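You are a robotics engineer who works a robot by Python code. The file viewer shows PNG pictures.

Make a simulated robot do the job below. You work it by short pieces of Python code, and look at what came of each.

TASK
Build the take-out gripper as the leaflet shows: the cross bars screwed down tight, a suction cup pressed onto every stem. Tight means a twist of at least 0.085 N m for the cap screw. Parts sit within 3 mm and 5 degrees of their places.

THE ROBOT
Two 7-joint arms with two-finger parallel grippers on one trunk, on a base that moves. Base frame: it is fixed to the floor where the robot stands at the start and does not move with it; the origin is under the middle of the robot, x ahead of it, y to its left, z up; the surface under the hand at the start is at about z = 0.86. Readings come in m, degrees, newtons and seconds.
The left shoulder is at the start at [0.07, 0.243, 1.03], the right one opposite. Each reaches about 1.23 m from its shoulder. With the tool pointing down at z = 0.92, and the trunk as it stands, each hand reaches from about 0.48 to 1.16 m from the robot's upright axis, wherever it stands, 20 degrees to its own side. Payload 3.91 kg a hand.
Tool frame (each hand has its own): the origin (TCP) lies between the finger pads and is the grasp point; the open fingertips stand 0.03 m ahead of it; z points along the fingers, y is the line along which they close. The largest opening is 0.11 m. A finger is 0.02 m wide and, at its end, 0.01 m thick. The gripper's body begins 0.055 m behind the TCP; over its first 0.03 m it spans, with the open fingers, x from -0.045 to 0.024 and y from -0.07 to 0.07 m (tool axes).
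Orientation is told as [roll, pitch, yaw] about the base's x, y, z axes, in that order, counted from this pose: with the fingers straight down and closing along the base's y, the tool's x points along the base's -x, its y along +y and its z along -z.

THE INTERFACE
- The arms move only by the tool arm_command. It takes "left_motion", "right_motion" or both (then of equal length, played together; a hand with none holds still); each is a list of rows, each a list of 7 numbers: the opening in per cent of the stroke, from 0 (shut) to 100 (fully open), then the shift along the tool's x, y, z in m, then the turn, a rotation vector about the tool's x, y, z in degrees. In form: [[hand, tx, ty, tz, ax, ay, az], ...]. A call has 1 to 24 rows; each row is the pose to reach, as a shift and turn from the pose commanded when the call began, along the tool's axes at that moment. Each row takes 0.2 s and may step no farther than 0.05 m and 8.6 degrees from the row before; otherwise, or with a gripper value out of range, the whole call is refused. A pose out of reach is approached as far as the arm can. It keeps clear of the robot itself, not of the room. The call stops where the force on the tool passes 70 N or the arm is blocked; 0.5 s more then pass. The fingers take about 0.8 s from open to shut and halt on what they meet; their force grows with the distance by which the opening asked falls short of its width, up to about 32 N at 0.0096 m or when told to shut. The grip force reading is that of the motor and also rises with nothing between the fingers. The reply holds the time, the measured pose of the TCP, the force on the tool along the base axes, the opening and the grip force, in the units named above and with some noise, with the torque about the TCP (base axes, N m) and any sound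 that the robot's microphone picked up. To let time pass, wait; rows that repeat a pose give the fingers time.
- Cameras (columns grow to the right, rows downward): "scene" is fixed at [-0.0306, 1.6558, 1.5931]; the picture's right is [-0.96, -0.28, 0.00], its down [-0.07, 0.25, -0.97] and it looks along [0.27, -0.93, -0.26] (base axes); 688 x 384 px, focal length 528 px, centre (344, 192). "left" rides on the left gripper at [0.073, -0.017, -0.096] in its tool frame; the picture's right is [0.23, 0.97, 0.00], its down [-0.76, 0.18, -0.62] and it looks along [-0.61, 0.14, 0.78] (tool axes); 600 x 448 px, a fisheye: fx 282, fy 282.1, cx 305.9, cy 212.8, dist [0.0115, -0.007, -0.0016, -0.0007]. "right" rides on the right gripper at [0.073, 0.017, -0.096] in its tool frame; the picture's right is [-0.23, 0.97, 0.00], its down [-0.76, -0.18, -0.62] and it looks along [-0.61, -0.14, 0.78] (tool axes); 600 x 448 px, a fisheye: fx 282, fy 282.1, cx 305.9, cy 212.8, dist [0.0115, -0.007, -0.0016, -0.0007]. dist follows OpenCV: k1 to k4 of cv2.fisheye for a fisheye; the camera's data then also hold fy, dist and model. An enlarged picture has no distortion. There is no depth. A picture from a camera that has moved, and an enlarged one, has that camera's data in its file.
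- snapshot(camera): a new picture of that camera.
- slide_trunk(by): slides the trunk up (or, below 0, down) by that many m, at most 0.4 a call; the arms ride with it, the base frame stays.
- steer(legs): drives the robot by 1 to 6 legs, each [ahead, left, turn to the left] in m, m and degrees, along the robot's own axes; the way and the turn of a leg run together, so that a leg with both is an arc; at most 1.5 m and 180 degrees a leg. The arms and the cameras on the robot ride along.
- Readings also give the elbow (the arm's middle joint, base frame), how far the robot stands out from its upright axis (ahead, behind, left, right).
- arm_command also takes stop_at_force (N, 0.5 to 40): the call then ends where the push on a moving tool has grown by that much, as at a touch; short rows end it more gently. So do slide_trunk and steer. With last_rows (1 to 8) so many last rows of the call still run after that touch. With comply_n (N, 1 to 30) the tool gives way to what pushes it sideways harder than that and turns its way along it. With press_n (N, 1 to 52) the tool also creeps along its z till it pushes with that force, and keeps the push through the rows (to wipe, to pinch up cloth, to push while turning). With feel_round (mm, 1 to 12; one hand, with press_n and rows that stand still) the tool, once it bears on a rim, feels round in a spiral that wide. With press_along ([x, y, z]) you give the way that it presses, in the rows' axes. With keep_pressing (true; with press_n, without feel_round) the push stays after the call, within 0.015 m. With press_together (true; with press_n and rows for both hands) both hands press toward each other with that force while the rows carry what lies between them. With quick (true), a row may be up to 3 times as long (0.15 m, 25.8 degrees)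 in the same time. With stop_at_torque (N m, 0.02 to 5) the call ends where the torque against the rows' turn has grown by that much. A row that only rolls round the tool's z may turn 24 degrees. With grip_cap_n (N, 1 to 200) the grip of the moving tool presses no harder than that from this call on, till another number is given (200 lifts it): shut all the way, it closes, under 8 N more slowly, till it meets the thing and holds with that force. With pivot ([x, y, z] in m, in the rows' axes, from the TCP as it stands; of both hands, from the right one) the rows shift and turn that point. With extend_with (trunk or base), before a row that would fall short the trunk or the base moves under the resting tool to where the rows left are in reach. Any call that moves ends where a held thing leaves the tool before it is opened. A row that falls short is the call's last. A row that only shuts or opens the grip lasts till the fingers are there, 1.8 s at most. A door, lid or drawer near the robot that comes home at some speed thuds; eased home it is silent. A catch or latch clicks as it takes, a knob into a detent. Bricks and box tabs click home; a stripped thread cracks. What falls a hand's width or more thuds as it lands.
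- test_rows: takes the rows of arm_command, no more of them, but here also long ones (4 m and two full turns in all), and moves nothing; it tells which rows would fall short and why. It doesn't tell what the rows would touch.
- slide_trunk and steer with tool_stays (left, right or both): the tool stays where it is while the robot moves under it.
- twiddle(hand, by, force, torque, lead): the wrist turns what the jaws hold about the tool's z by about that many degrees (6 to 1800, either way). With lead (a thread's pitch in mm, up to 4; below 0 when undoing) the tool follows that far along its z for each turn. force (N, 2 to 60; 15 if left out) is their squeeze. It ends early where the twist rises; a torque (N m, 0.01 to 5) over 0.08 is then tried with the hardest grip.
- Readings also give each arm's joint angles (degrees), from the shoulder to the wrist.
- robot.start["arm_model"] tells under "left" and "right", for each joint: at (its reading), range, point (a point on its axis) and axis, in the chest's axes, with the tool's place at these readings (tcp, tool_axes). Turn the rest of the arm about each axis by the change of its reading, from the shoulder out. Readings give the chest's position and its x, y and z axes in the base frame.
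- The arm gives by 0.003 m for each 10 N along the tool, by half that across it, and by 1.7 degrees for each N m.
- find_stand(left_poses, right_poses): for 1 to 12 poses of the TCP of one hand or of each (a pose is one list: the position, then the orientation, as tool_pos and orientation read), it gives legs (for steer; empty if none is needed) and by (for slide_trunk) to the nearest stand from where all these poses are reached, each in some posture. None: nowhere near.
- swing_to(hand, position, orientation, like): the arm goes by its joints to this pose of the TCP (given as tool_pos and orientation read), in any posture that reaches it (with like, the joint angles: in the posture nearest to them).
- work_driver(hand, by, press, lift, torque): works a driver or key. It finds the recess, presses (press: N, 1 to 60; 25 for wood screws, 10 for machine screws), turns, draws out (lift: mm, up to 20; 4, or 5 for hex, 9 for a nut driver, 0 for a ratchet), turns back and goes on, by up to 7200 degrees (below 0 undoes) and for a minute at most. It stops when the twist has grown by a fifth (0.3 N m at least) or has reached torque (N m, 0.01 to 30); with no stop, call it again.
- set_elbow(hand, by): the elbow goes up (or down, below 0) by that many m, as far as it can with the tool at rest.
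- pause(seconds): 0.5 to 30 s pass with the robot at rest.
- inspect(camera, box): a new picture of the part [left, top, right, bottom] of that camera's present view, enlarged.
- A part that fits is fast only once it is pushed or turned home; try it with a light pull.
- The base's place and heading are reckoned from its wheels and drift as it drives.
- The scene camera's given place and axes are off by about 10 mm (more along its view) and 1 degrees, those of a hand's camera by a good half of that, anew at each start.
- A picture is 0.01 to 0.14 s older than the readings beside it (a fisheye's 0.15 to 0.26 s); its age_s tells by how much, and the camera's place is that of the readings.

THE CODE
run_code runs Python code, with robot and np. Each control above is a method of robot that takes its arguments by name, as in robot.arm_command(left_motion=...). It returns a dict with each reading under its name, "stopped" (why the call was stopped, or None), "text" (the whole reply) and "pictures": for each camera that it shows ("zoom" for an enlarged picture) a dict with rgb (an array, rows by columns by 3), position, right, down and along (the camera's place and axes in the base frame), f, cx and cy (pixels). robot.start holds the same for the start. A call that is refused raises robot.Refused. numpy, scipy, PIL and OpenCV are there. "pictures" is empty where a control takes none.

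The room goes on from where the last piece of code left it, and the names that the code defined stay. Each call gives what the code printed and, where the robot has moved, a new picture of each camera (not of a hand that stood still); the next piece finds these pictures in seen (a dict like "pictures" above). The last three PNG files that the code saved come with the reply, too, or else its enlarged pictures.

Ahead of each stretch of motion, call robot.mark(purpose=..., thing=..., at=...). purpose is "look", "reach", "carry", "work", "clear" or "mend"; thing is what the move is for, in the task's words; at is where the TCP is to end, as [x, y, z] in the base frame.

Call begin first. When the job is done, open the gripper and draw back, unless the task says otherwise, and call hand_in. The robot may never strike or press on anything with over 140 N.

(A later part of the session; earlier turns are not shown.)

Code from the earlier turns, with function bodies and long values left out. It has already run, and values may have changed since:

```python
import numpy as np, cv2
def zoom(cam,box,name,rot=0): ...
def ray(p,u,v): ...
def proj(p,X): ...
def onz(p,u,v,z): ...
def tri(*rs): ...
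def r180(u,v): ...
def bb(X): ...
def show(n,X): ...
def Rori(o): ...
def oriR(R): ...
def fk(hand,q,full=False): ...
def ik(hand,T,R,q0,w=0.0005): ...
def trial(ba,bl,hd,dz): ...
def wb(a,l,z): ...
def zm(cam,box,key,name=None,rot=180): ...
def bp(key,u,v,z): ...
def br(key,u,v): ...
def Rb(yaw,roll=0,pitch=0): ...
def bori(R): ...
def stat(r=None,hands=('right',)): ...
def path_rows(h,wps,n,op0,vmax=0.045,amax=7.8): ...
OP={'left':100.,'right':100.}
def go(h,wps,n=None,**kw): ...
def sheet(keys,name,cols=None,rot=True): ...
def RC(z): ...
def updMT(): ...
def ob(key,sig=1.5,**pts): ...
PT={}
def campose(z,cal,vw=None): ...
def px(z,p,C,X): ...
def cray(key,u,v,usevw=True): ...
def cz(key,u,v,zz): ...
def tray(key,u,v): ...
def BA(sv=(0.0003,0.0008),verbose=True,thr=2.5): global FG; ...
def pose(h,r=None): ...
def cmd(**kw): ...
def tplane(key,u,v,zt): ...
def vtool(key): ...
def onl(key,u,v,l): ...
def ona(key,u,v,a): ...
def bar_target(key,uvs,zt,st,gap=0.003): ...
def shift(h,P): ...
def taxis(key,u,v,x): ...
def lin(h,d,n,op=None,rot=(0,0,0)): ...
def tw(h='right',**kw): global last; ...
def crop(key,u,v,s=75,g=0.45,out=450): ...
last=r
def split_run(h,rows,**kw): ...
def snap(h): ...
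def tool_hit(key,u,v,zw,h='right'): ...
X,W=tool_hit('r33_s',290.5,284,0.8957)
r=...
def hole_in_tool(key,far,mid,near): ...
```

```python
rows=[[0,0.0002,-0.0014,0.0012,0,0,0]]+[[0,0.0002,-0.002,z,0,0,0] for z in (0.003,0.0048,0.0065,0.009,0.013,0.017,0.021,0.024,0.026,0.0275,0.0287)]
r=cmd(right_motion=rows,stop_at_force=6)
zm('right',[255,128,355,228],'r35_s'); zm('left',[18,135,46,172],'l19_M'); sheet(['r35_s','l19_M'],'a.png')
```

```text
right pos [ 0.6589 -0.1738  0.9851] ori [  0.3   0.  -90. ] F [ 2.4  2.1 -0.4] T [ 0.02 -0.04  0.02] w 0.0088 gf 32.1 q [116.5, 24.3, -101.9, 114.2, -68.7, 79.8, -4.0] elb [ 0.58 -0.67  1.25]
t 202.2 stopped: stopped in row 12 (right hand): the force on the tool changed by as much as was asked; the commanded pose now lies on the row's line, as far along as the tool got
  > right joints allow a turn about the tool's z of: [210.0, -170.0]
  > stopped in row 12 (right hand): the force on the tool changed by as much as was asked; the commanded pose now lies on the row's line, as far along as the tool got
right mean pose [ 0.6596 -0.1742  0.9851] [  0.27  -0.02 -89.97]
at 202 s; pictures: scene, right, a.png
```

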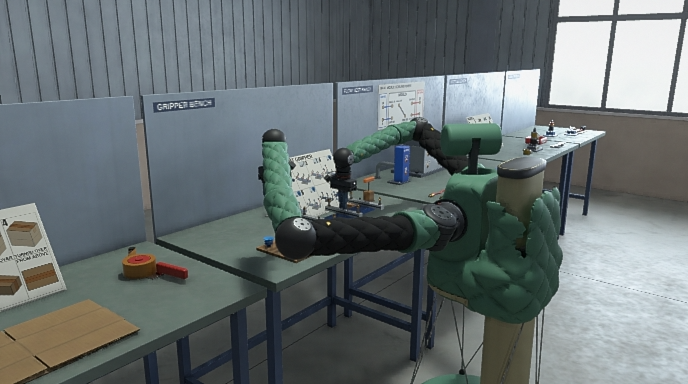

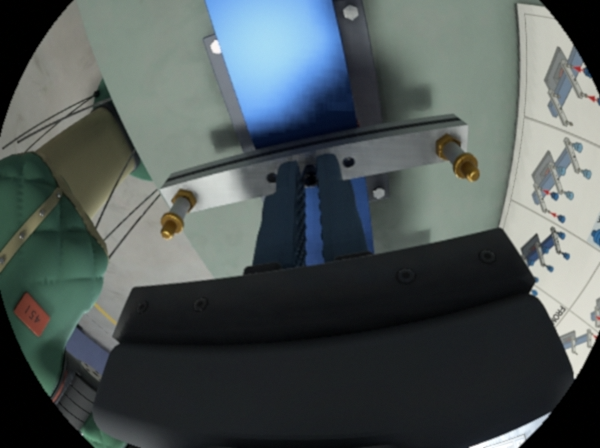

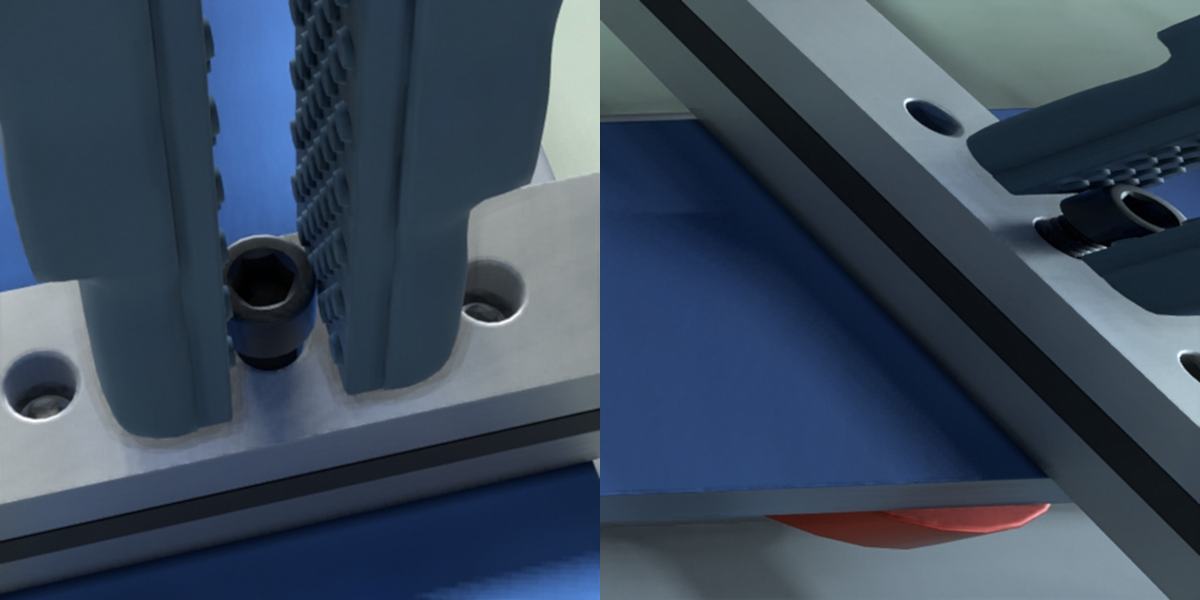

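```python
def ease(total,step=23.5):
    n=int(np.ceil(abs(total)/step))+1
    v=np.ones(n); v[0]=v[-1]=0.5
    return np.cumsum(v)/v.sum()*total
def stroke(op,ang,dz=0,piv=(0,0)):
    rows=[]
    for a in ease(ang):
        t=np.radians(a); c,s=np.cos(t),np.sin(t); px_,py_=piv
        rows.append([op,px_-(c*px_-s*py_),py_-(s*px_+c*py_),dz*a/ang,0,0,a])
    return rows
for rows in (stroke(0,160,0.0005,(-0.0009,0)),stroke(0,160,0.0005),stroke(0,-160)):
    try: print(len(rows),robot.test_rows(right_motion=rows)['text'])
    except robot.Refused as e: print('refused',e)
print(hole_in_tool('r35_s',(41.5,385),None,(488,291)))
```

```text
8 every row is in reach
8 every row is in reach
8 every row is in reach
zt 0.03506716722316172 spacing 0.04379176451668951 mid None mean [-0.0006 -0.0002  0.0351]
[-0.0006 -0.0002  0.0351]
at 202 s; pictures: scene
```

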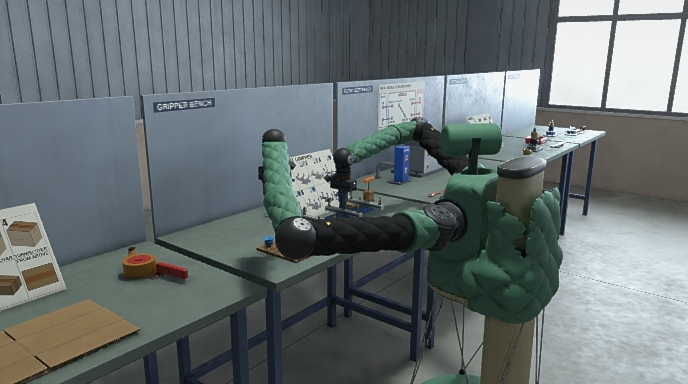

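```python
robot.mark(purpose='work',thing='cap screw',at=wb(0.659,-0.174,0.982).tolist())
try:
    r=cmd(right_motion=stroke(0,160,0.0008,(-0.0007,0))); shift_ok=True
except robot.Refused as e:
    print('refused',e); shift_ok=False
    r=cmd(right_motion=stroke(0,160))
zm('scene',[315,160,365,215],'sc6','b.png'); zm('left',[18,135,46,172],'l20_M'); zm('right',[255,128,355,228],'r36_s'); sheet(['r36_s','l20_M'],'a.png')
print(robot.test_rows(right_motion=stroke(17,-320))['text'])
```

```text
right pos [ 0.6595 -0.176   0.9851] ori [ -0.2   0.1 110.2] F [ 1.7 -1.7  0.7] T [ 0.03 -0.13 -0.01] w 0.0088 gf 31.6 q [136.5, 16.3, -124.3, 114.2, -52.0, 60.7, 144.3] elb [ 0.5 -0.6  1.4]
t 204.2 stopped: None
  > right joints allow a turn about the tool's z of: [50.0, -330.0]
right mean pose [ 0.6594 -0.175   0.9845] [ -0.17   0.07 110.11]
every row is in reach
at 204 s; pictures: scene, right, b.png, a.png
```

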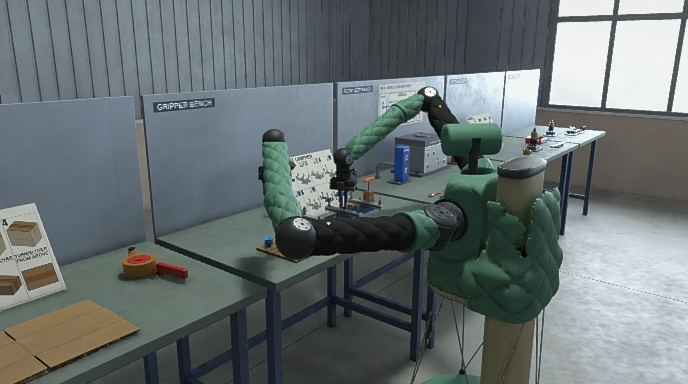

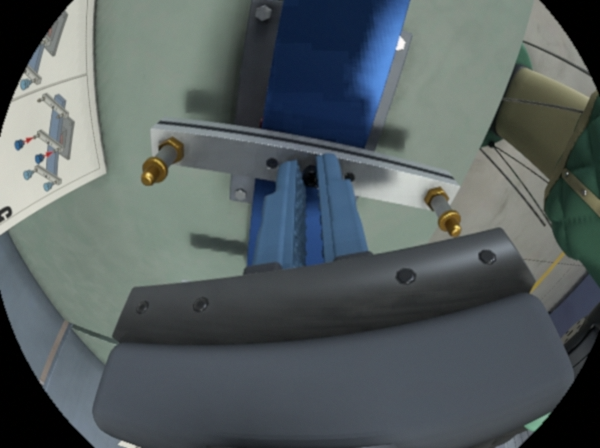

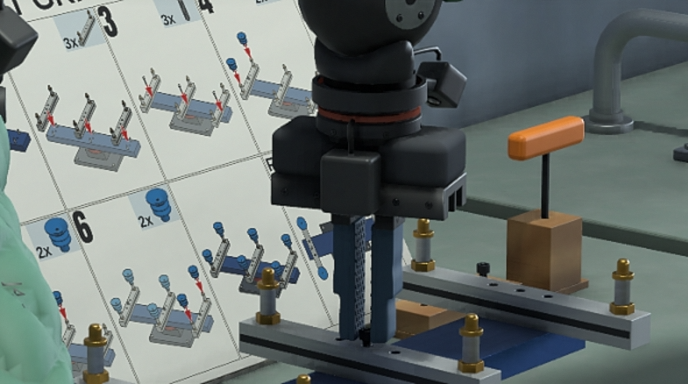

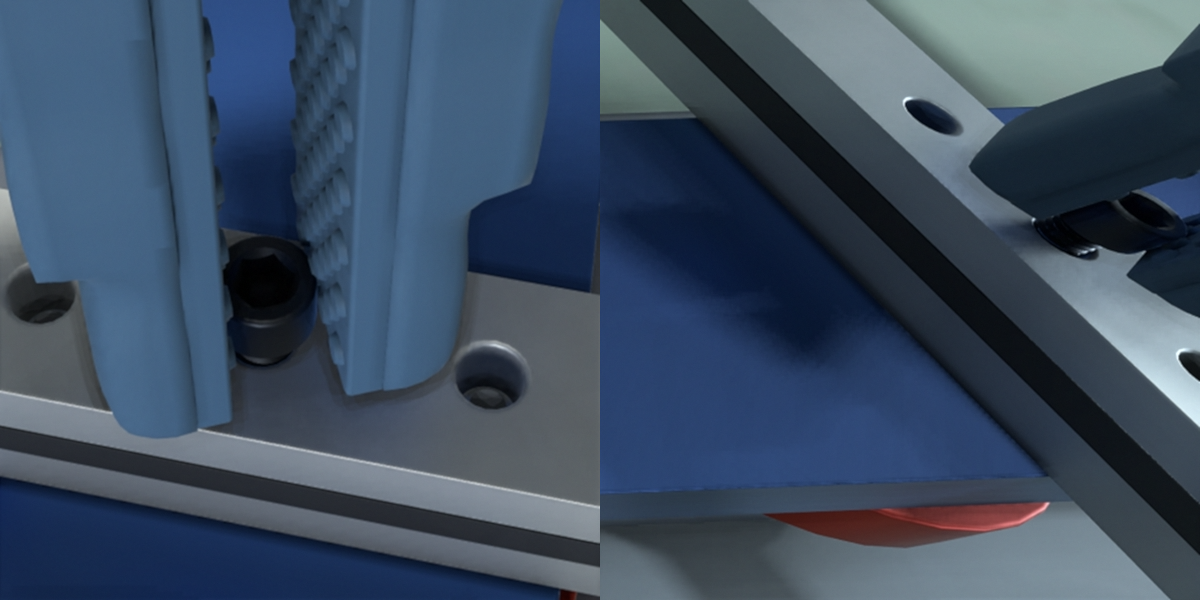

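```python
H=hole_in_tool('r36_s',(41.5,294),None,(493,375))
import io,contextlib
def quiet(f,*a,**k):
    with contextlib.redirect_stdout(io.StringIO()): return f(*a,**k)
def brief(tag):
    r=last; p,R=pose('right'); print(tag,bb(p),bori(R).round(1),'F',np.round(bb(np.array(r['right_ft_force'])),1),'Tz',r['right_wrist_torque'][2],'w',r['right_width'],'gf',r['right_gripper_force'],'q7',r['right_joint angles'][6],'t',r['time_s'],r['stopped'])
def cycle(ang,dz,sh=(0,0),grip=4,fwd=None):
    rows=[[17,0,0,0,0,0,0]]+[[17,sh[0],sh[1],0,0,0,-a] for a in ease(ang)]
    quiet(cmd,right_motion=rows); brief('back')
    if last['stopped']: return False
    rows=[[grip,0,0,0,0,0,0]]+stroke(grip,fwd or ang,dz)
    quiet(cmd,right_motion=rows); brief('fwd ')
    return not last['stopped'] and abs(last['right_wrist_torque'][2])<0.075 and np.linalg.norm(last['right_ft_force'])<12
ok=cycle(320,0.0006,(H[0],H[1]))
zm('left',[18,135,46,172],'l21_M'); zm('right',[255,128,355,228],'r37_s'); sheet(['r37_s','l21_M'],'a.png')
```

```text
zt 0.034515489443948555 spacing 0.0441286725938981 mid None mean [-0.0008  0.0003  0.0345]
back [ 0.6569 -0.175   0.9835] [-0.1 -0.2 70. ] F [-0.2  0.  -0.5] Tz 0.01 w 0.0186 gf 0.1 q7 -159.8 t 208.2 None
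fwd  [ 0.6586 -0.1745  0.9825] [ -0.5   0.1 110. ] F [ 5.   2.  -0.1] Tz 0.0 w 0.0091 gf 17.0 q7 145.2 t 212.3 None
at 212 s; pictures: scene, a.png
```

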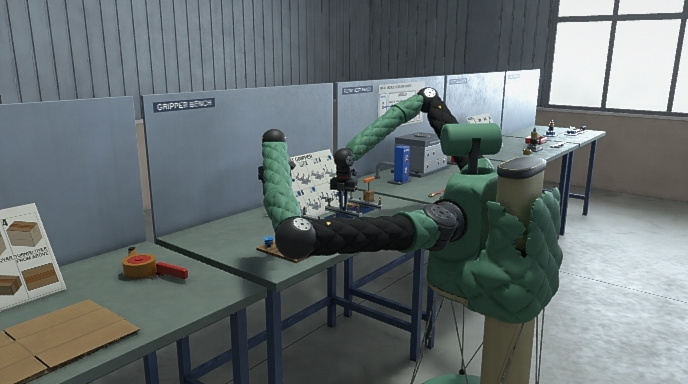

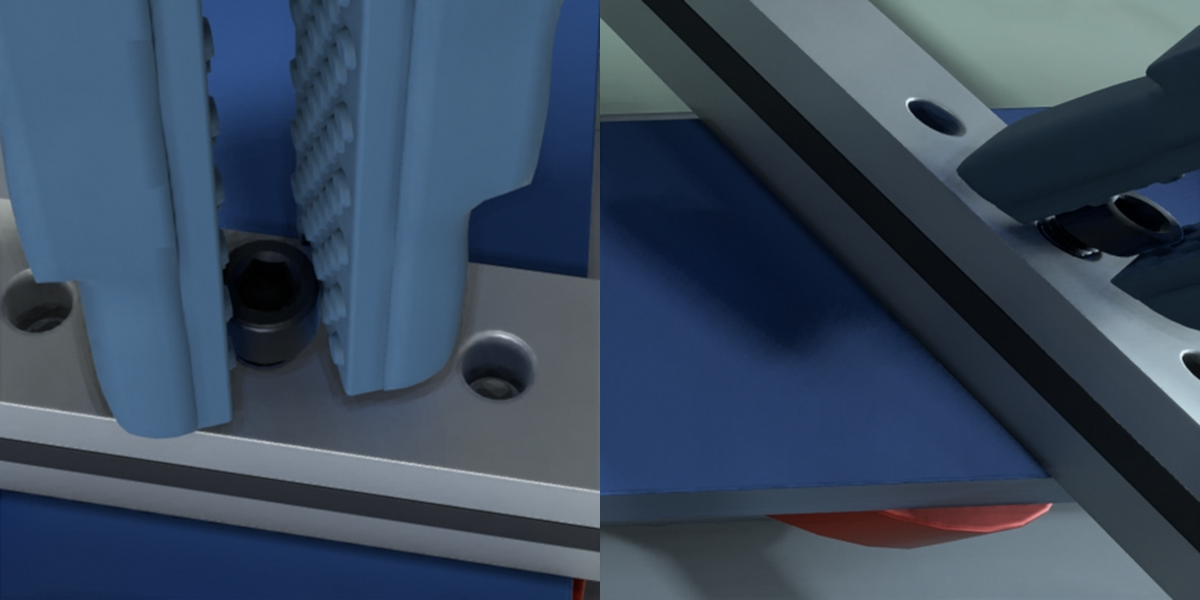

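```python
def relief():
    p,R=pose('right'); f=R.T@np.array(last['right_ft_force']); return np.clip(f[:2]*0.0001,-0.0006,0.0006)
for k in range(4):
    z=bb(pose('right')[0])[2]
    dz=float(np.clip((z-0.9818)/(4-k),0,0.0008))
    if not cycle(320,dz,relief()): break
zm('left',[18,135,46,172],'l22_M'); zm('right',[255,128,355,228],'r38_s'); sheet(['r38_s','l22_M'],'a.png')
```

```text
back [ 0.6586 -0.175   0.9837] [ 0.3  0.1 70.1] F [ 0.4 -0.7  0.9] Tz 0.02 w 0.0188 gf 0.1 q7 -160.1 t 216.6 None
fwd  [ 0.6593 -0.1754  0.9827] [ -0.5   0.2 109.7] F [ 5.6  0.1 -0.6] Tz 0.0 w 0.0087 gf 16.0 q7 146.3 t 220.4 None
back [ 0.6584 -0.173   0.9848] [-0.2 -0.1 69.9] F [ 0.3 -0.7 -0.2] Tz -0.01 w 0.0187 gf 0.1 q7 -159.7 t 225.1 None
fwd  [ 0.6595 -0.1749  0.9817] [ -0.2  -0.  109.5] F [ 1.3  1.9 -0.1] Tz -0.02 w 0.0087 gf 14.1 q7 146.8 t 229.0 None
back [ 0.6586 -0.1749  0.9832] [-0.  -0.3 69.8] F [ 1.  -0.2 -0.6] Tz -0.02 w 0.0186 gf 0.2 q7 -159.7 t 233.0 None
fwd  [ 0.6589 -0.1741  0.981 ] [ -0.    0.2 109.6] F [-1.  -2.3 -0.1] Tz 0.0 w 0.0087 gf 14.6 q7 147.0 t 236.8 None
back [ 0.6581 -0.1743  0.9818] [ 0.2 -0.  69.9] F [-0.4  0.6  0.2] Tz 0.0 w 0.0185 gf 0.1 q7 -159.6 t 240.9 None
fwd  [ 0.6587 -0.1762  0.9826] [ -0.2   0.3 109.5] F [ 2.6 -3.1 -0.9] Tz 0.0 w 0.008 gf 18.7 q7 147.7 t 245.0 None
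at 245 s; pictures: scene, a.png
```

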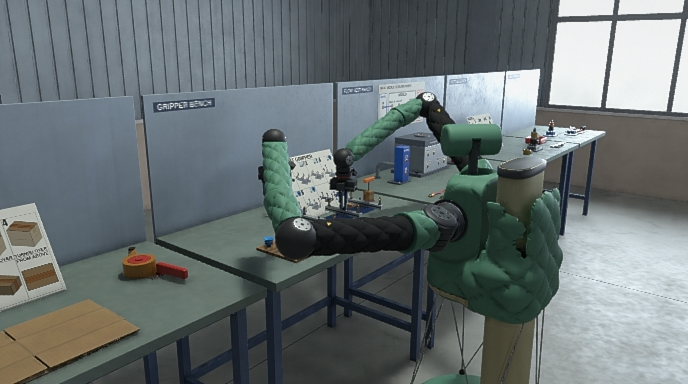

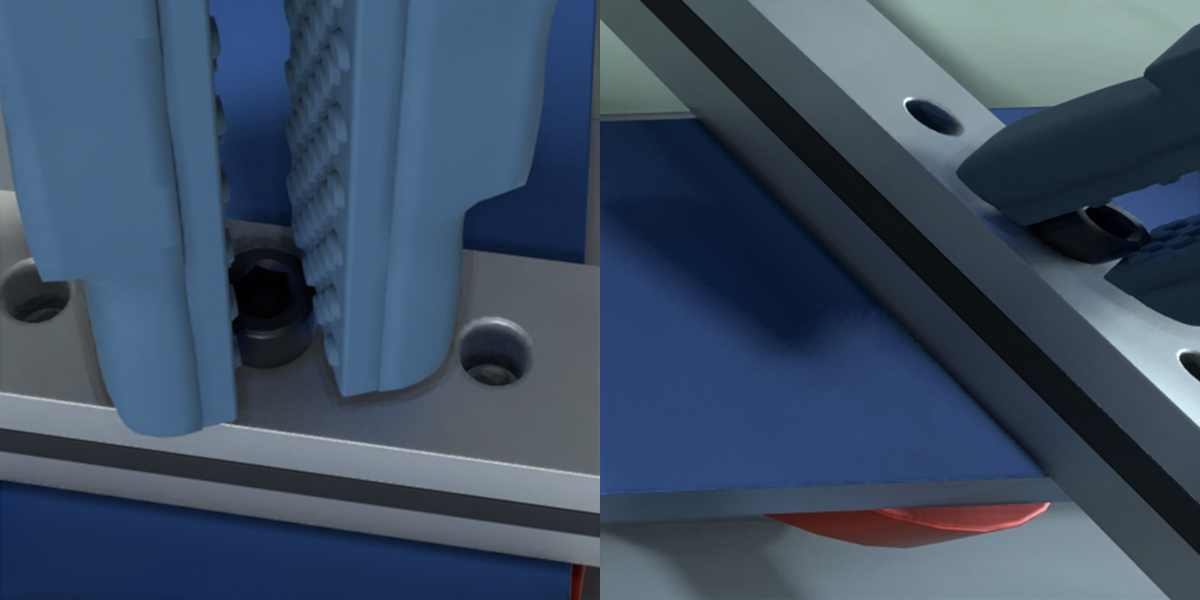

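```python
robot.mark(purpose='clear',thing='cap screw',at=wb(0.659,-0.177,1.005).tolist())
r=cmd(right_motion=[[19,0,0,0,0,0,0]])
s=PT['s3']
robot.mark(purpose='reach',thing='cap screw',at=wb(s[0],s[1],0.92).tolist())
def settle(rows): return np.r_[rows[:-1],[rows[-1]*0.8+rows[-2]*0.2],rows[-1:],rows[-1:]]
wps=[((0.659,-0.178,1.005),Rb(109),20),((0.675,-0.36,1.04),Rb(102),20),((0.79,-0.50,1.015),Rb(93),20),((s[0],s[1],0.95),Rb(90),20)]
rows=settle(path_rows('right',wps,None,OP['right'])); t=robot.test_rows(right_motion=rows.tolist())['text']; print(len(rows),t)
if 'every row' in t:
    r=cmd(right_motion=rows)
    zm('right',[258,100,358,200],'r39_s','a.png'); zm('scene',[345,160,390,205],'sc7','b.png')
```

```text
right pos [ 0.6593 -0.1756  0.9816] ori [ -0.3   0.6 109.1] F [-0.7 -0.6 -0.9] T [-0.    0.01 -0.02] w 0.0212 gf 0.1 q [133.4, 18.1, -120.7, 114.3, -55.7, 64.0, 148.2] elb [ 0.51 -0.62  1.38]
t 246.4 stopped: None
  > right joints allow a turn about the tool's z of: [50.0, -330.0]
right mean pose [ 0.6586 -0.1754  0.9817] [ -0.27   0.59 109.11]
17 every row is in reach
right pos [ 0.8343 -0.5213  0.9495] ori [ 0.8 -0.5 91. ] F [-0.5  0.2  0. ] T [ 0.01  0.01 -0.01] w 0.0212 gf 0.0 q [123.5, 46.9, -123.7, 101.1, -68.8, 78.3, 134.9] elb [ 0.46 -0.85  1.23]
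t 249.9 stopped: None
  > right joints allow a turn about the tool's z of: [40.0, -310.0]
right mean pose [ 0.8345 -0.5202  0.9489] [ 0.75 -0.46 91.02]
at 250 s; pictures: scene, right, a.png, b.png
```

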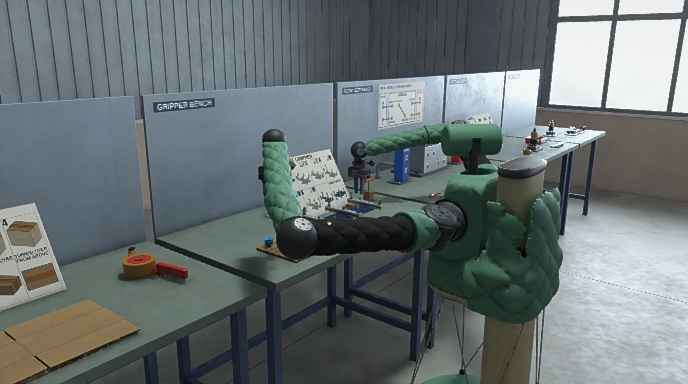

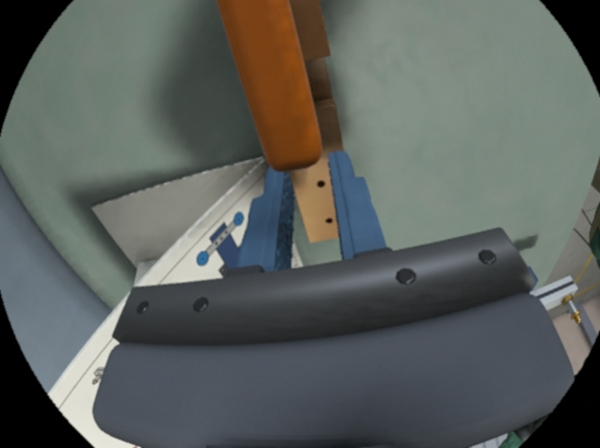

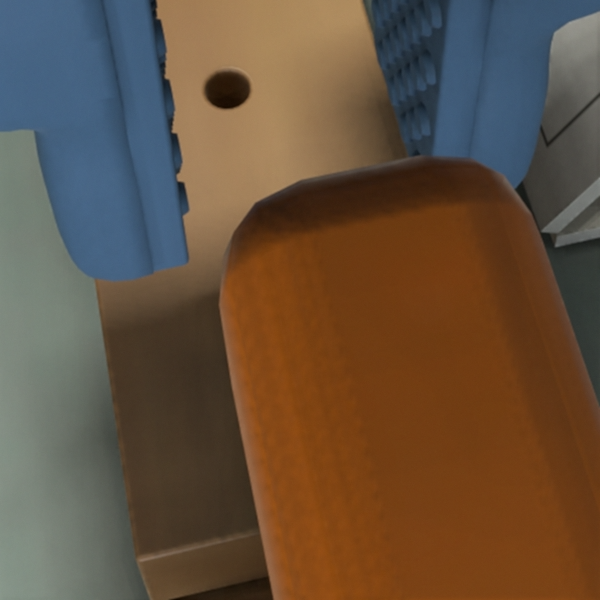

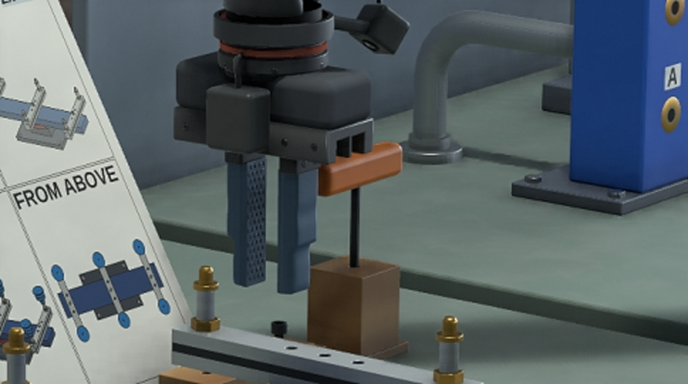

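```python
zm('right',[280,160,380,260],'r39_h','a.png')
zm('right',[200,0,340,110],'r39_k','b.png')
for z in (0.988,0.984,0.980): print('handle end',z,tool_hit('r39_s',370,165,z))
print('top edge L',tool_hit('r39_s',221,300,0.985),'R',tool_hit('r39_s',560,290,0.982))
print('hole2',tool_hit('r39_s',227,88.5,0.8805),'w2',tool_hit('r39_s',137,558,0.8805),PT['w2'],PT['s2'],PT['s3'],PT['kh'])
```

```text
handle end 0.988 (array([ 0.0413,  0.0038, -0.0393]), array([ 0.8319, -0.5618,  0.988 ]))
handle end 0.984 (array([ 0.0391,  0.0032, -0.0353]), array([ 0.8325, -0.5596,  0.984 ]))
handle end 0.98 (array([ 0.0369,  0.0025, -0.0313]), array([ 0.833 , -0.5574,  0.98  ]))
top edge L (array([ 0.0447,  0.0115, -0.0363]), array([ 0.8242, -0.5654,  0.985 ])) R (array([ 0.0466, -0.0041, -0.0335]), array([ 0.8399, -0.567 ,  0.982 ]))
hole2 (array([-0.0322,  0.0014,  0.0687]), array([ 0.8316, -0.4875,  0.8805])) w2 (array([0.0225, 0.0219, 0.0686]), array([ 0.812 , -0.5426,  0.8805])) [ 0.8113 -0.5436  0.8805] [ 0.8306 -0.4883  0.8959] [ 0.8311 -0.5235  0.896 ] [ 0.8308 -0.5988  0.9159]
at 250 s; pictures: a.png, b.png
```

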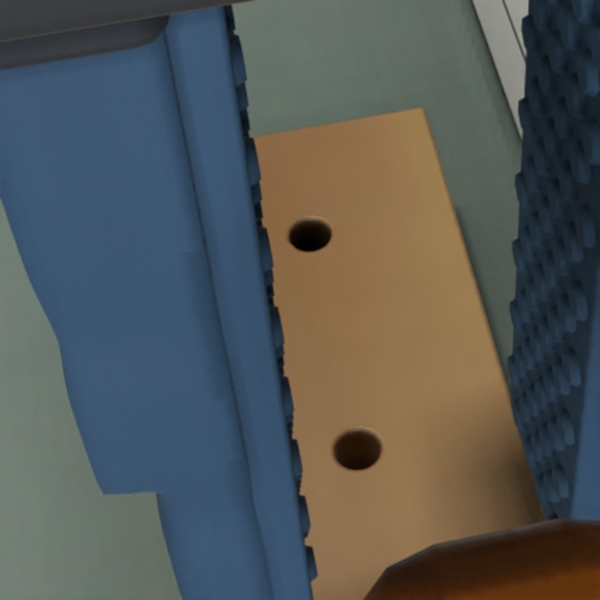

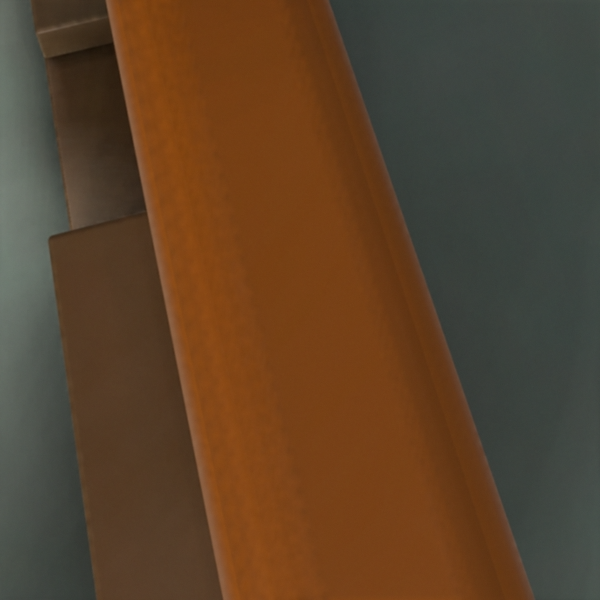

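```python
print(tool_hit('r39_h',310,234,0.8805)[1],tool_hit('r39_h',357.5,449,0.8805)[1],tool_hit('r39_h',423,108,0.8805)[1],PT['w4'])
W=np.array([0.832,-0.5226])
r=go('right',[((W[0],W[1],0.934),Rb(90),20),((W[0],W[1],0.9203),Rb(90),19)],n=5)
zm('right',[280,160,380,260],'r40_h','a.png'); zm('scene',[350,170,385,205],'sc8','b.png')
```

```text
[ 0.8315 -0.452   0.8805] [ 0.8317 -0.4874  0.8805] [ 0.8512 -0.4323  0.8805] [ 0.8504 -0.4338  0.8812]
rows 5
right pos [ 0.8336 -0.5215  0.9181] ori [-0.2 -0.2 89.8] F [ 0.2  0.8 -0.2] T [ 0.01  0.02 -0.01] w 0.0212 gf 0.0 q [122.0, 47.3, -124.5, 102.5, -71.4, 75.7, 137.2] elb [ 0.46 -0.86  1.22]
t 251.2 stopped: None
  > right joints allow a turn about the tool's z of: [40.0, -310.0]
right mean pose [ 0.8331 -0.5216  0.918 ] [-0.27 -0.19 89.8 ]
at 251 s; pictures: scene, right, a.png, b.png
```

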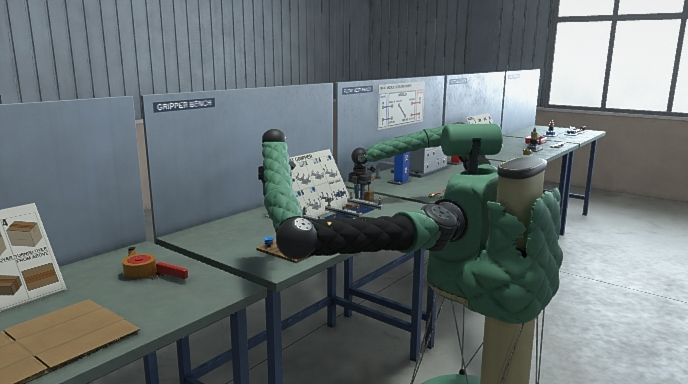

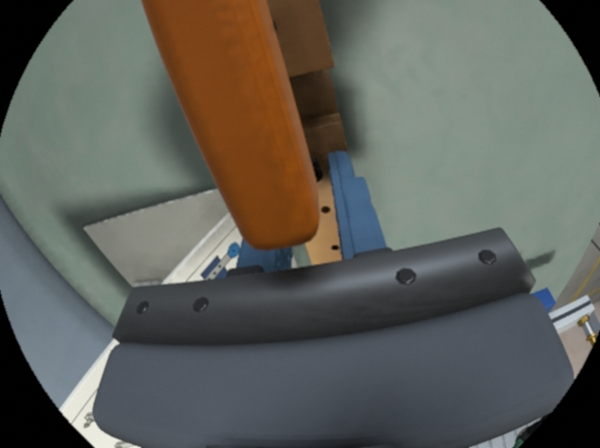

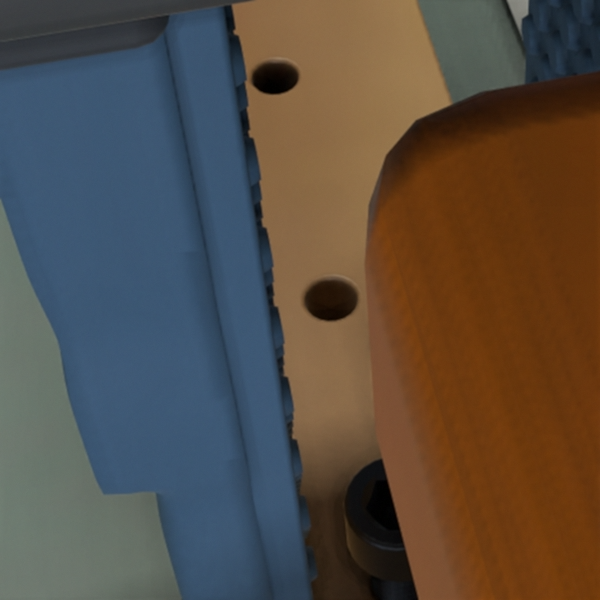

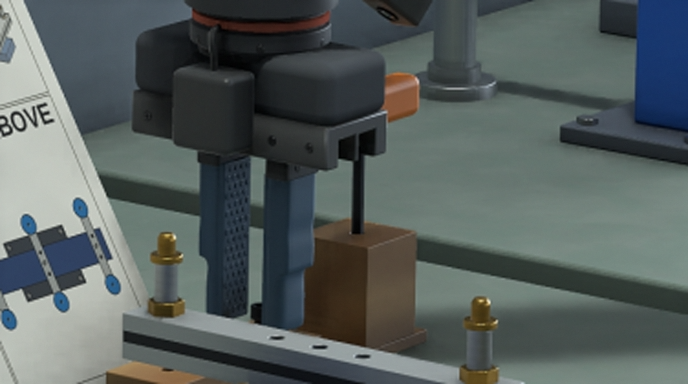

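```python
h1=tool_hit('r40_h',275.5,76,0.8805)[0]; h2=tool_hit('r40_h',330.5,298.5,0.8805)[0]; print(h1,h2,np.linalg.norm(h2-h1),'extrap',2*h2-h1)
print('head centre approx',tool_hit('r40_h',399,505,0.8957))
```

```text
[-0.0668  0.0029  0.0377] [-0.032   0.0027  0.0376] 0.03481150816080441 extrap [0.0028 0.0026 0.0375]
head centre approx (array([0.0034, 0.0024, 0.0223]), array([ 0.8308, -0.5249,  0.8957]))
at 251 s; pictures: none, as the robot has not moved
```

```python
r=cmd(right_motion=[[18,0.0018,0.0016,-0.0012,0,0,0],[15,0.0028,0.0024,-0.002,0,0,0],[8,0.0029,0.0025,-0.002,0,0,0],[0,0.0029,0.0025,-0.002,0,0,0],[0,0.0029,0.0025,-0.002,0,0,0]])
zg3=bb(pose('right')[0])[2]
if 0.005<r['right_width']<0.012:
    h=PT['hR']; p0=bb(pose('right')[0]); R0=pose('right')[1]
    robot.mark(purpose='carry',thing='cap screw',at=wb(h[0],h[1],0.984).tolist())
    r=go('right',[((p0[0],p0[1]+0.0003,0.965),R0,0)],n=3)
    wps=[((0.80,-0.505,1.01),Rb(115),0),((0.70,-0.43,1.035),Rb(-170),0),((h[0]+0.002,h[1]-0.02,1.025),Rb(-105),0),((h[0],h[1],1.012),Rb(-91),0)]
    rows=path_rows('right',wps,None,0); print(len(rows), rows[-1])
```

```text
right pos [ 0.8309 -0.5258  0.9195] ori [-0.2  0.1 89.8] F [-0.3 -0.3  1.4] T [-0.02  0.05 -0.02] w 0.009 gf 32.2 q [122.2, 47.7, -124.6, 102.7, -71.4, 76.2, 137.1] elb [ 0.46 -0.86  1.22]
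t 252.6 stopped: None
  > right joints allow a turn about the tool's z of: [40.0, -310.0]
right mean pose [ 0.8302 -0.5257  0.9192] [-0.13  0.04 89.83]
rows 3
right pos [ 0.8295 -0.5261  0.966 ] ori [-0.2  0.  89.8] F [ 0.3 -0.4  0.2] T [ 0.01 -0.01  0.  ] w 0.009 gf 32.0 q [124.5, 47.8, -122.7, 101.9, -69.3, 79.8, 136.5] elb [ 0.45 -0.86  1.23]
t 253.8 stopped: None
  > right joints allow a turn about the tool's z of: [40.0, -310.0]
right mean pose [ 0.8294 -0.5245  0.9655] [-0.15 -0.04 89.83]
24 [   0.       -0.1907    0.1702   -0.0467   -0.0702   -0.2266 -179.174 ]
at 254 s; pictures: scene, right
```

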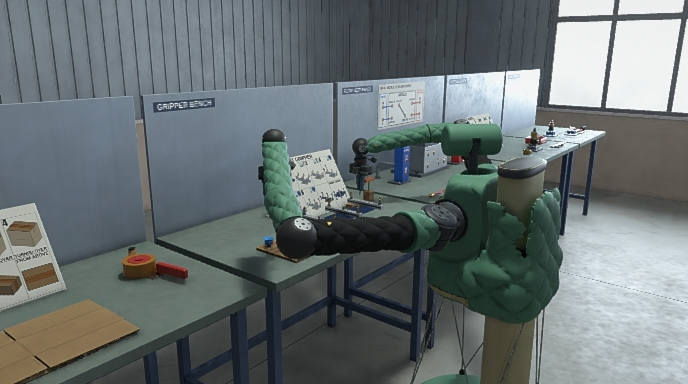

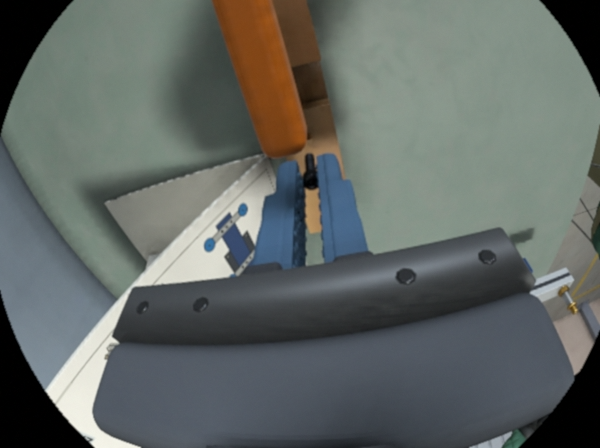

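```python
zm('right',[205,0,335,170],'r41_k','b.png'); KP41=pose('right')
r=cmd(right_motion=rows)
zm('right',[255,100,355,200],'r42_s','a.png')
```

```text
right pos [ 0.6615 -0.3349  1.0129] ori [  0.4  -0.2 -91.2] F [-0.5 -0.4  0.6] T [0.   0.02 0.  ] w 0.009 gf 31.8 q [116.4, 42.0, -99.4, 120.8, -69.6, 87.5, -11.7] elb [ 0.51 -0.81  1.22]
t 259.0 stopped: None
  > right joints allow a turn about the tool's z of: [210.0, -160.0]
right mean pose [ 0.6613 -0.3347  1.0134] [  0.31  -0.12 -91.15]
at 259 s; pictures: scene, right, b.png, a.png
```

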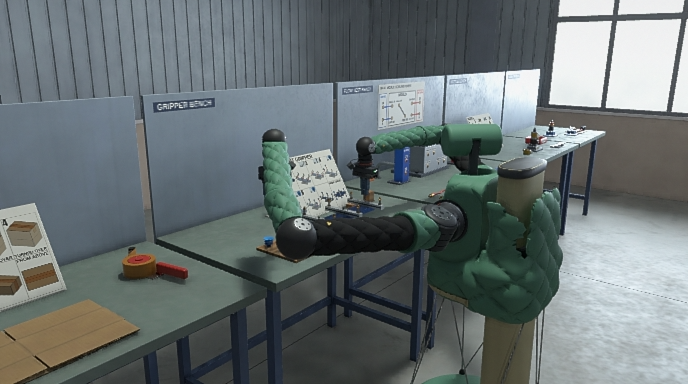

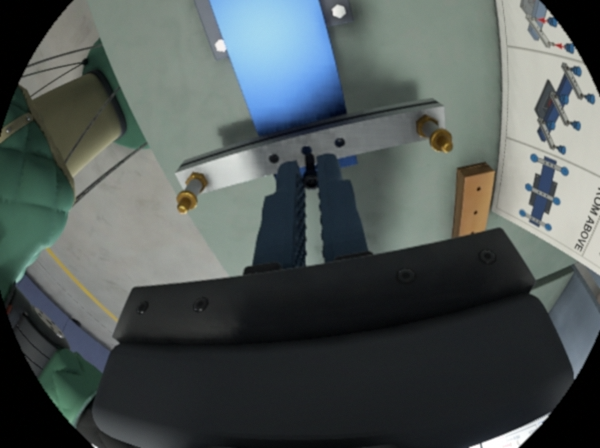

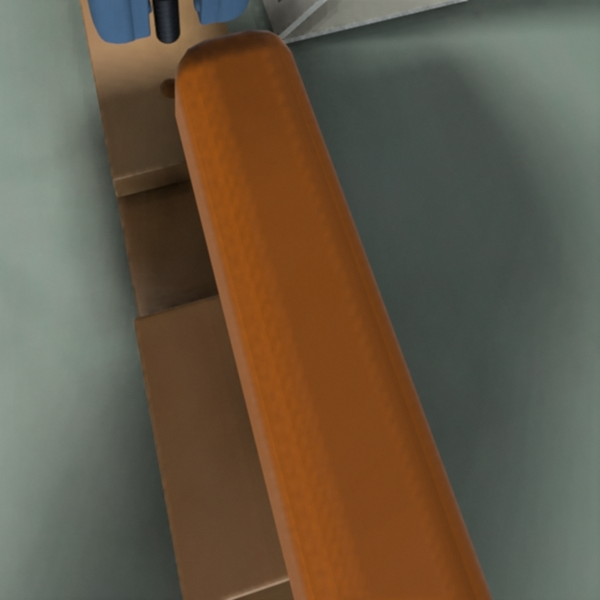

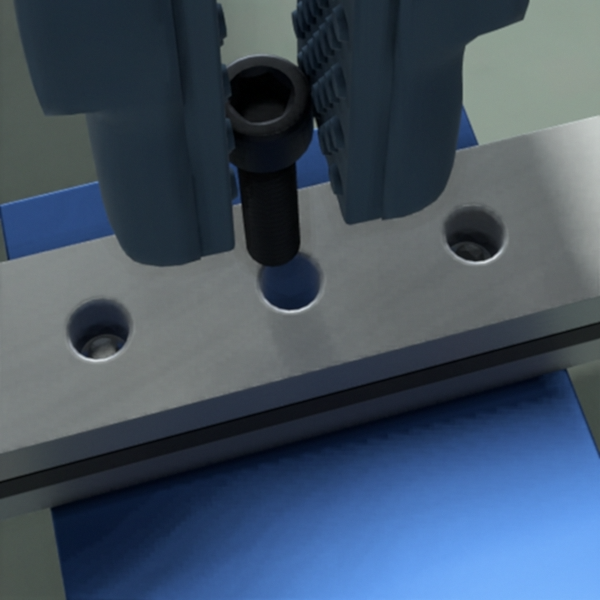

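```python
H=hole_in_tool('r42_s',(99.5,329),(290.5,281),(475.5,235))
for zh in (0.0225,0.0235,0.0245): print('head',tplane('r42_s',267,97,zh),'tip',tplane('r42_s',273,243,zh+0.030))
```

```text
zt 0.06341604149727775 spacing 0.04415811947876598 mid [-0.0015 -0.0022  0.0634] mean [-0.0015 -0.0023  0.0634]
head [-0.001  -0.0003  0.0225] tip [-0.0012 -0.0003  0.0525]
head [-0.0016 -0.0004  0.0235] tip [-0.0017 -0.0004  0.0535]
head [-0.0022 -0.0005  0.0245] tip [-0.0022 -0.0005  0.0545]
at 259 s; pictures: none, as the robot has not moved
```

```python
rows=[[0,0.0002,-0.0012,0.002,0,0,0]]+[[0,0.0002,-0.0018,z,0,0,0] for z in (0.0055,0.008,0.0098,0.012,0.016,0.02,0.024,0.027,0.029,0.0305,0.032)]
r=cmd(right_motion=rows,stop_at_force=6)
zm('right',[255,128,355,228],'r43_s','a.png')
```

```text
right pos [ 0.66   -0.3332  0.9836] ori [  0.4  -0.1 -91.2] F [1.  1.8 0.9] T [ 0.06 -0.11  0.03] w 0.0089 gf 31.8 q [114.9, 42.2, -100.7, 122.1, -72.0, 85.6, -10.7] elb [ 0.51 -0.82  1.21]
t 261.7 stopped: stopped in row 11 (right hand): the force on the tool changed by as much as was asked; the commanded pose now lies on the row's line, as far along as the tool got
  > right joints allow a turn about the tool's z of: [200.0, -160.0]
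  > stopped in row 11 (right hand): the force on the tool changed by as much as was asked; the commanded pose now lies on the row's line, as far along as the tool got
right mean pose [ 0.6596 -0.3333  0.9844] [  0.41  -0.12 -91.18]
at 262 s; pictures: scene, right, a.png
```

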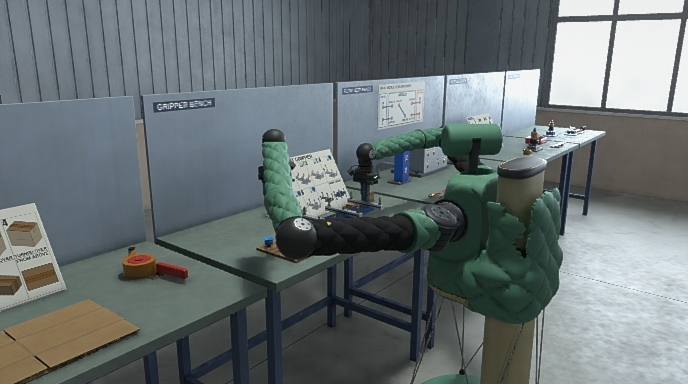

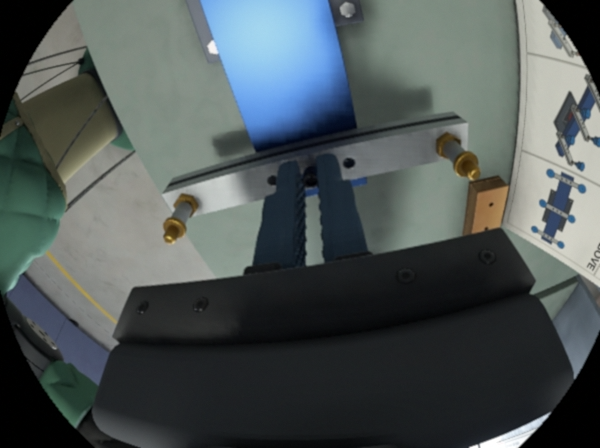

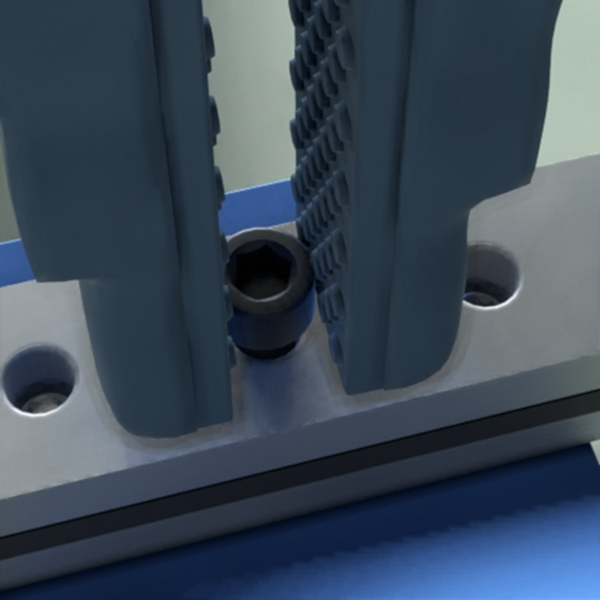

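```python
H=hole_in_tool('r43_s',(41,380),None,(485,275))
robot.mark(purpose='work',thing='cap screw',at=wb(0.66,-0.3335,0.982).tolist())
zm('left',[0,150,22,185],'l23_R')
quiet(cmd,right_motion=stroke(0,160,0.0007,(H[0],H[1]))); brief('fwd')
t=robot.test_rows(right_motion=stroke(17,-320))['text']; print(t)
if 'every row' in t:
    ok=cycle(320,0.0005,(H[0],H[1]))
zm('right',[255,128,355,228],'r44_s','a.png'); zm('scene',[352,190,382,220],'sc9','b.png')
```

```text
zt 0.03439537107016988 spacing 0.04382822207618951 mid None mean [-0.0014 -0.0003  0.0344]
fwd [ 0.6595 -0.3359  0.9836] [ -0.4   0.2 109.1] F [5.1 1.3 1.1] Tz -0.04 w 0.0086 gf 32.1 q7 144.3 t 263.7 None
every row is in reach
back [ 0.6602 -0.3341  0.9843] [ 0.1 -0.2 69.3] F [ 0.1 -0.6  0.7] Tz 0.02 w 0.0187 gf 0.1 q7 -168.7 t 268.4 None
fwd  [ 0.659  -0.3348  0.983 ] [ -0.6   0.3 109. ] F [2.1 0.8 0.8] Tz 0.0 w 0.0088 gf 20.7 q7 145.1 t 272.2 None
at 272 s; pictures: scene, right, a.png, b.png
```

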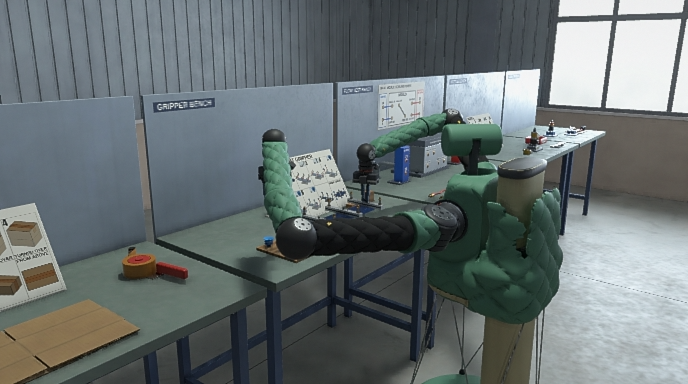

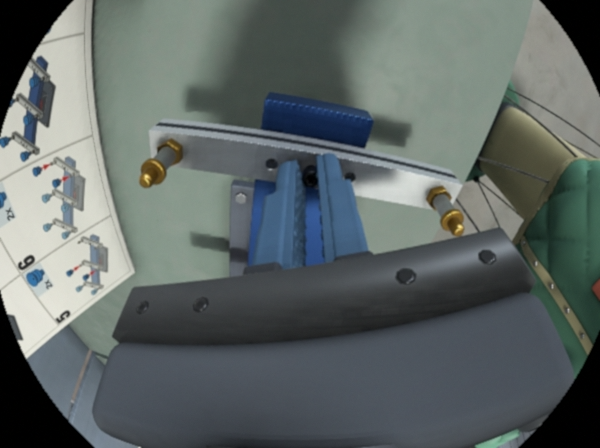

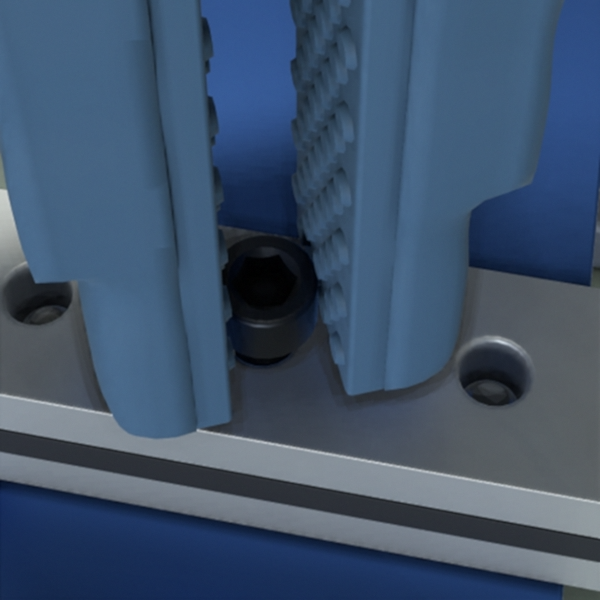

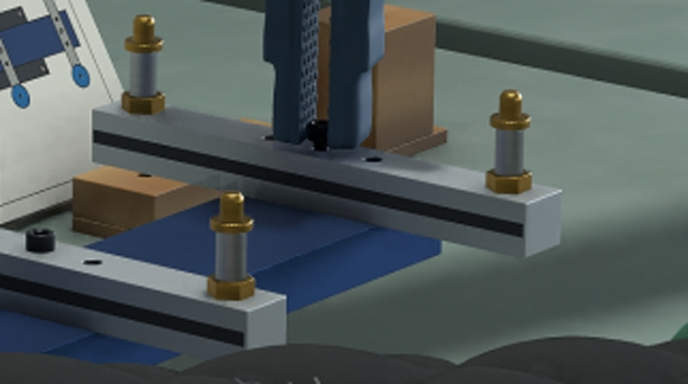

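```python
for k in range(4):
    z=bb(pose('right')[0])[2]
    dz=float(np.clip((z-0.9818)/(4-k),0,0.0008))
    if not cycle(319,dz,relief(),fwd=321): break
zm('right',[255,128,355,228],'r45_s','a.png'); zm('scene',[352,190,382,220],'sc10','b.png')
```

```text
back [ 0.6595 -0.3347  0.9835] [-0.1 -0.1 68.3] F [-0.4 -0.2 -0.6] Tz 0.0 w 0.019 gf 0.1 q7 -167.8 t 276.1 None
fwd  [ 0.6596 -0.3348  0.9815] [ -0.5   0.3 106.7] F [ 2.9 -0.4 -0.7] Tz 0.02 w 0.0088 gf 15.2 q7 147.5 t 279.9 None
back [ 0.6591 -0.334   0.9821] [-0.1 -0.1 66. ] F [-0.1 -0.8 -0.4] Tz 0.0 w 0.0189 gf 0.0 q7 -165.3 t 283.9 None
fwd  [ 0.6599 -0.3341  0.982 ] [ -0.3   0.3 104.7] F [ 1.7 -0.   0.3] Tz -0.02 w 0.0085 gf 16.9 q7 149.2 t 287.7 None
back [ 0.6601 -0.335   0.9832] [-0.2 -0.1 64. ] F [-0.4  0.2  0.3] Tz -0.01 w 0.0185 gf 0.1 q7 -163.5 t 291.6 None
fwd  [ 0.6605 -0.335   0.9815] [ -0.2  -0.1 102.9] F [ 1.6  2.3 -0.9] Tz -0.03 w 0.0088 gf 20.2 q7 151.0 t 295.4 None
back [ 0.66   -0.3335  0.983 ] [-0.1 -0.  62. ] F [-0.4  0.8  0.4] Tz 0.06 w 0.0188 gf 0.2 q7 -161.3 t 299.5 None
fwd  [ 0.6596 -0.3342  0.9821] [ -0.4   0.2 100.8] F [ 1.5 -0.3  0. ] Tz 0.0 w 0.0091 gf 17.7 q7 153.2 t 303.4 None
at 303 s; pictures: scene, right, a.png, b.png
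```

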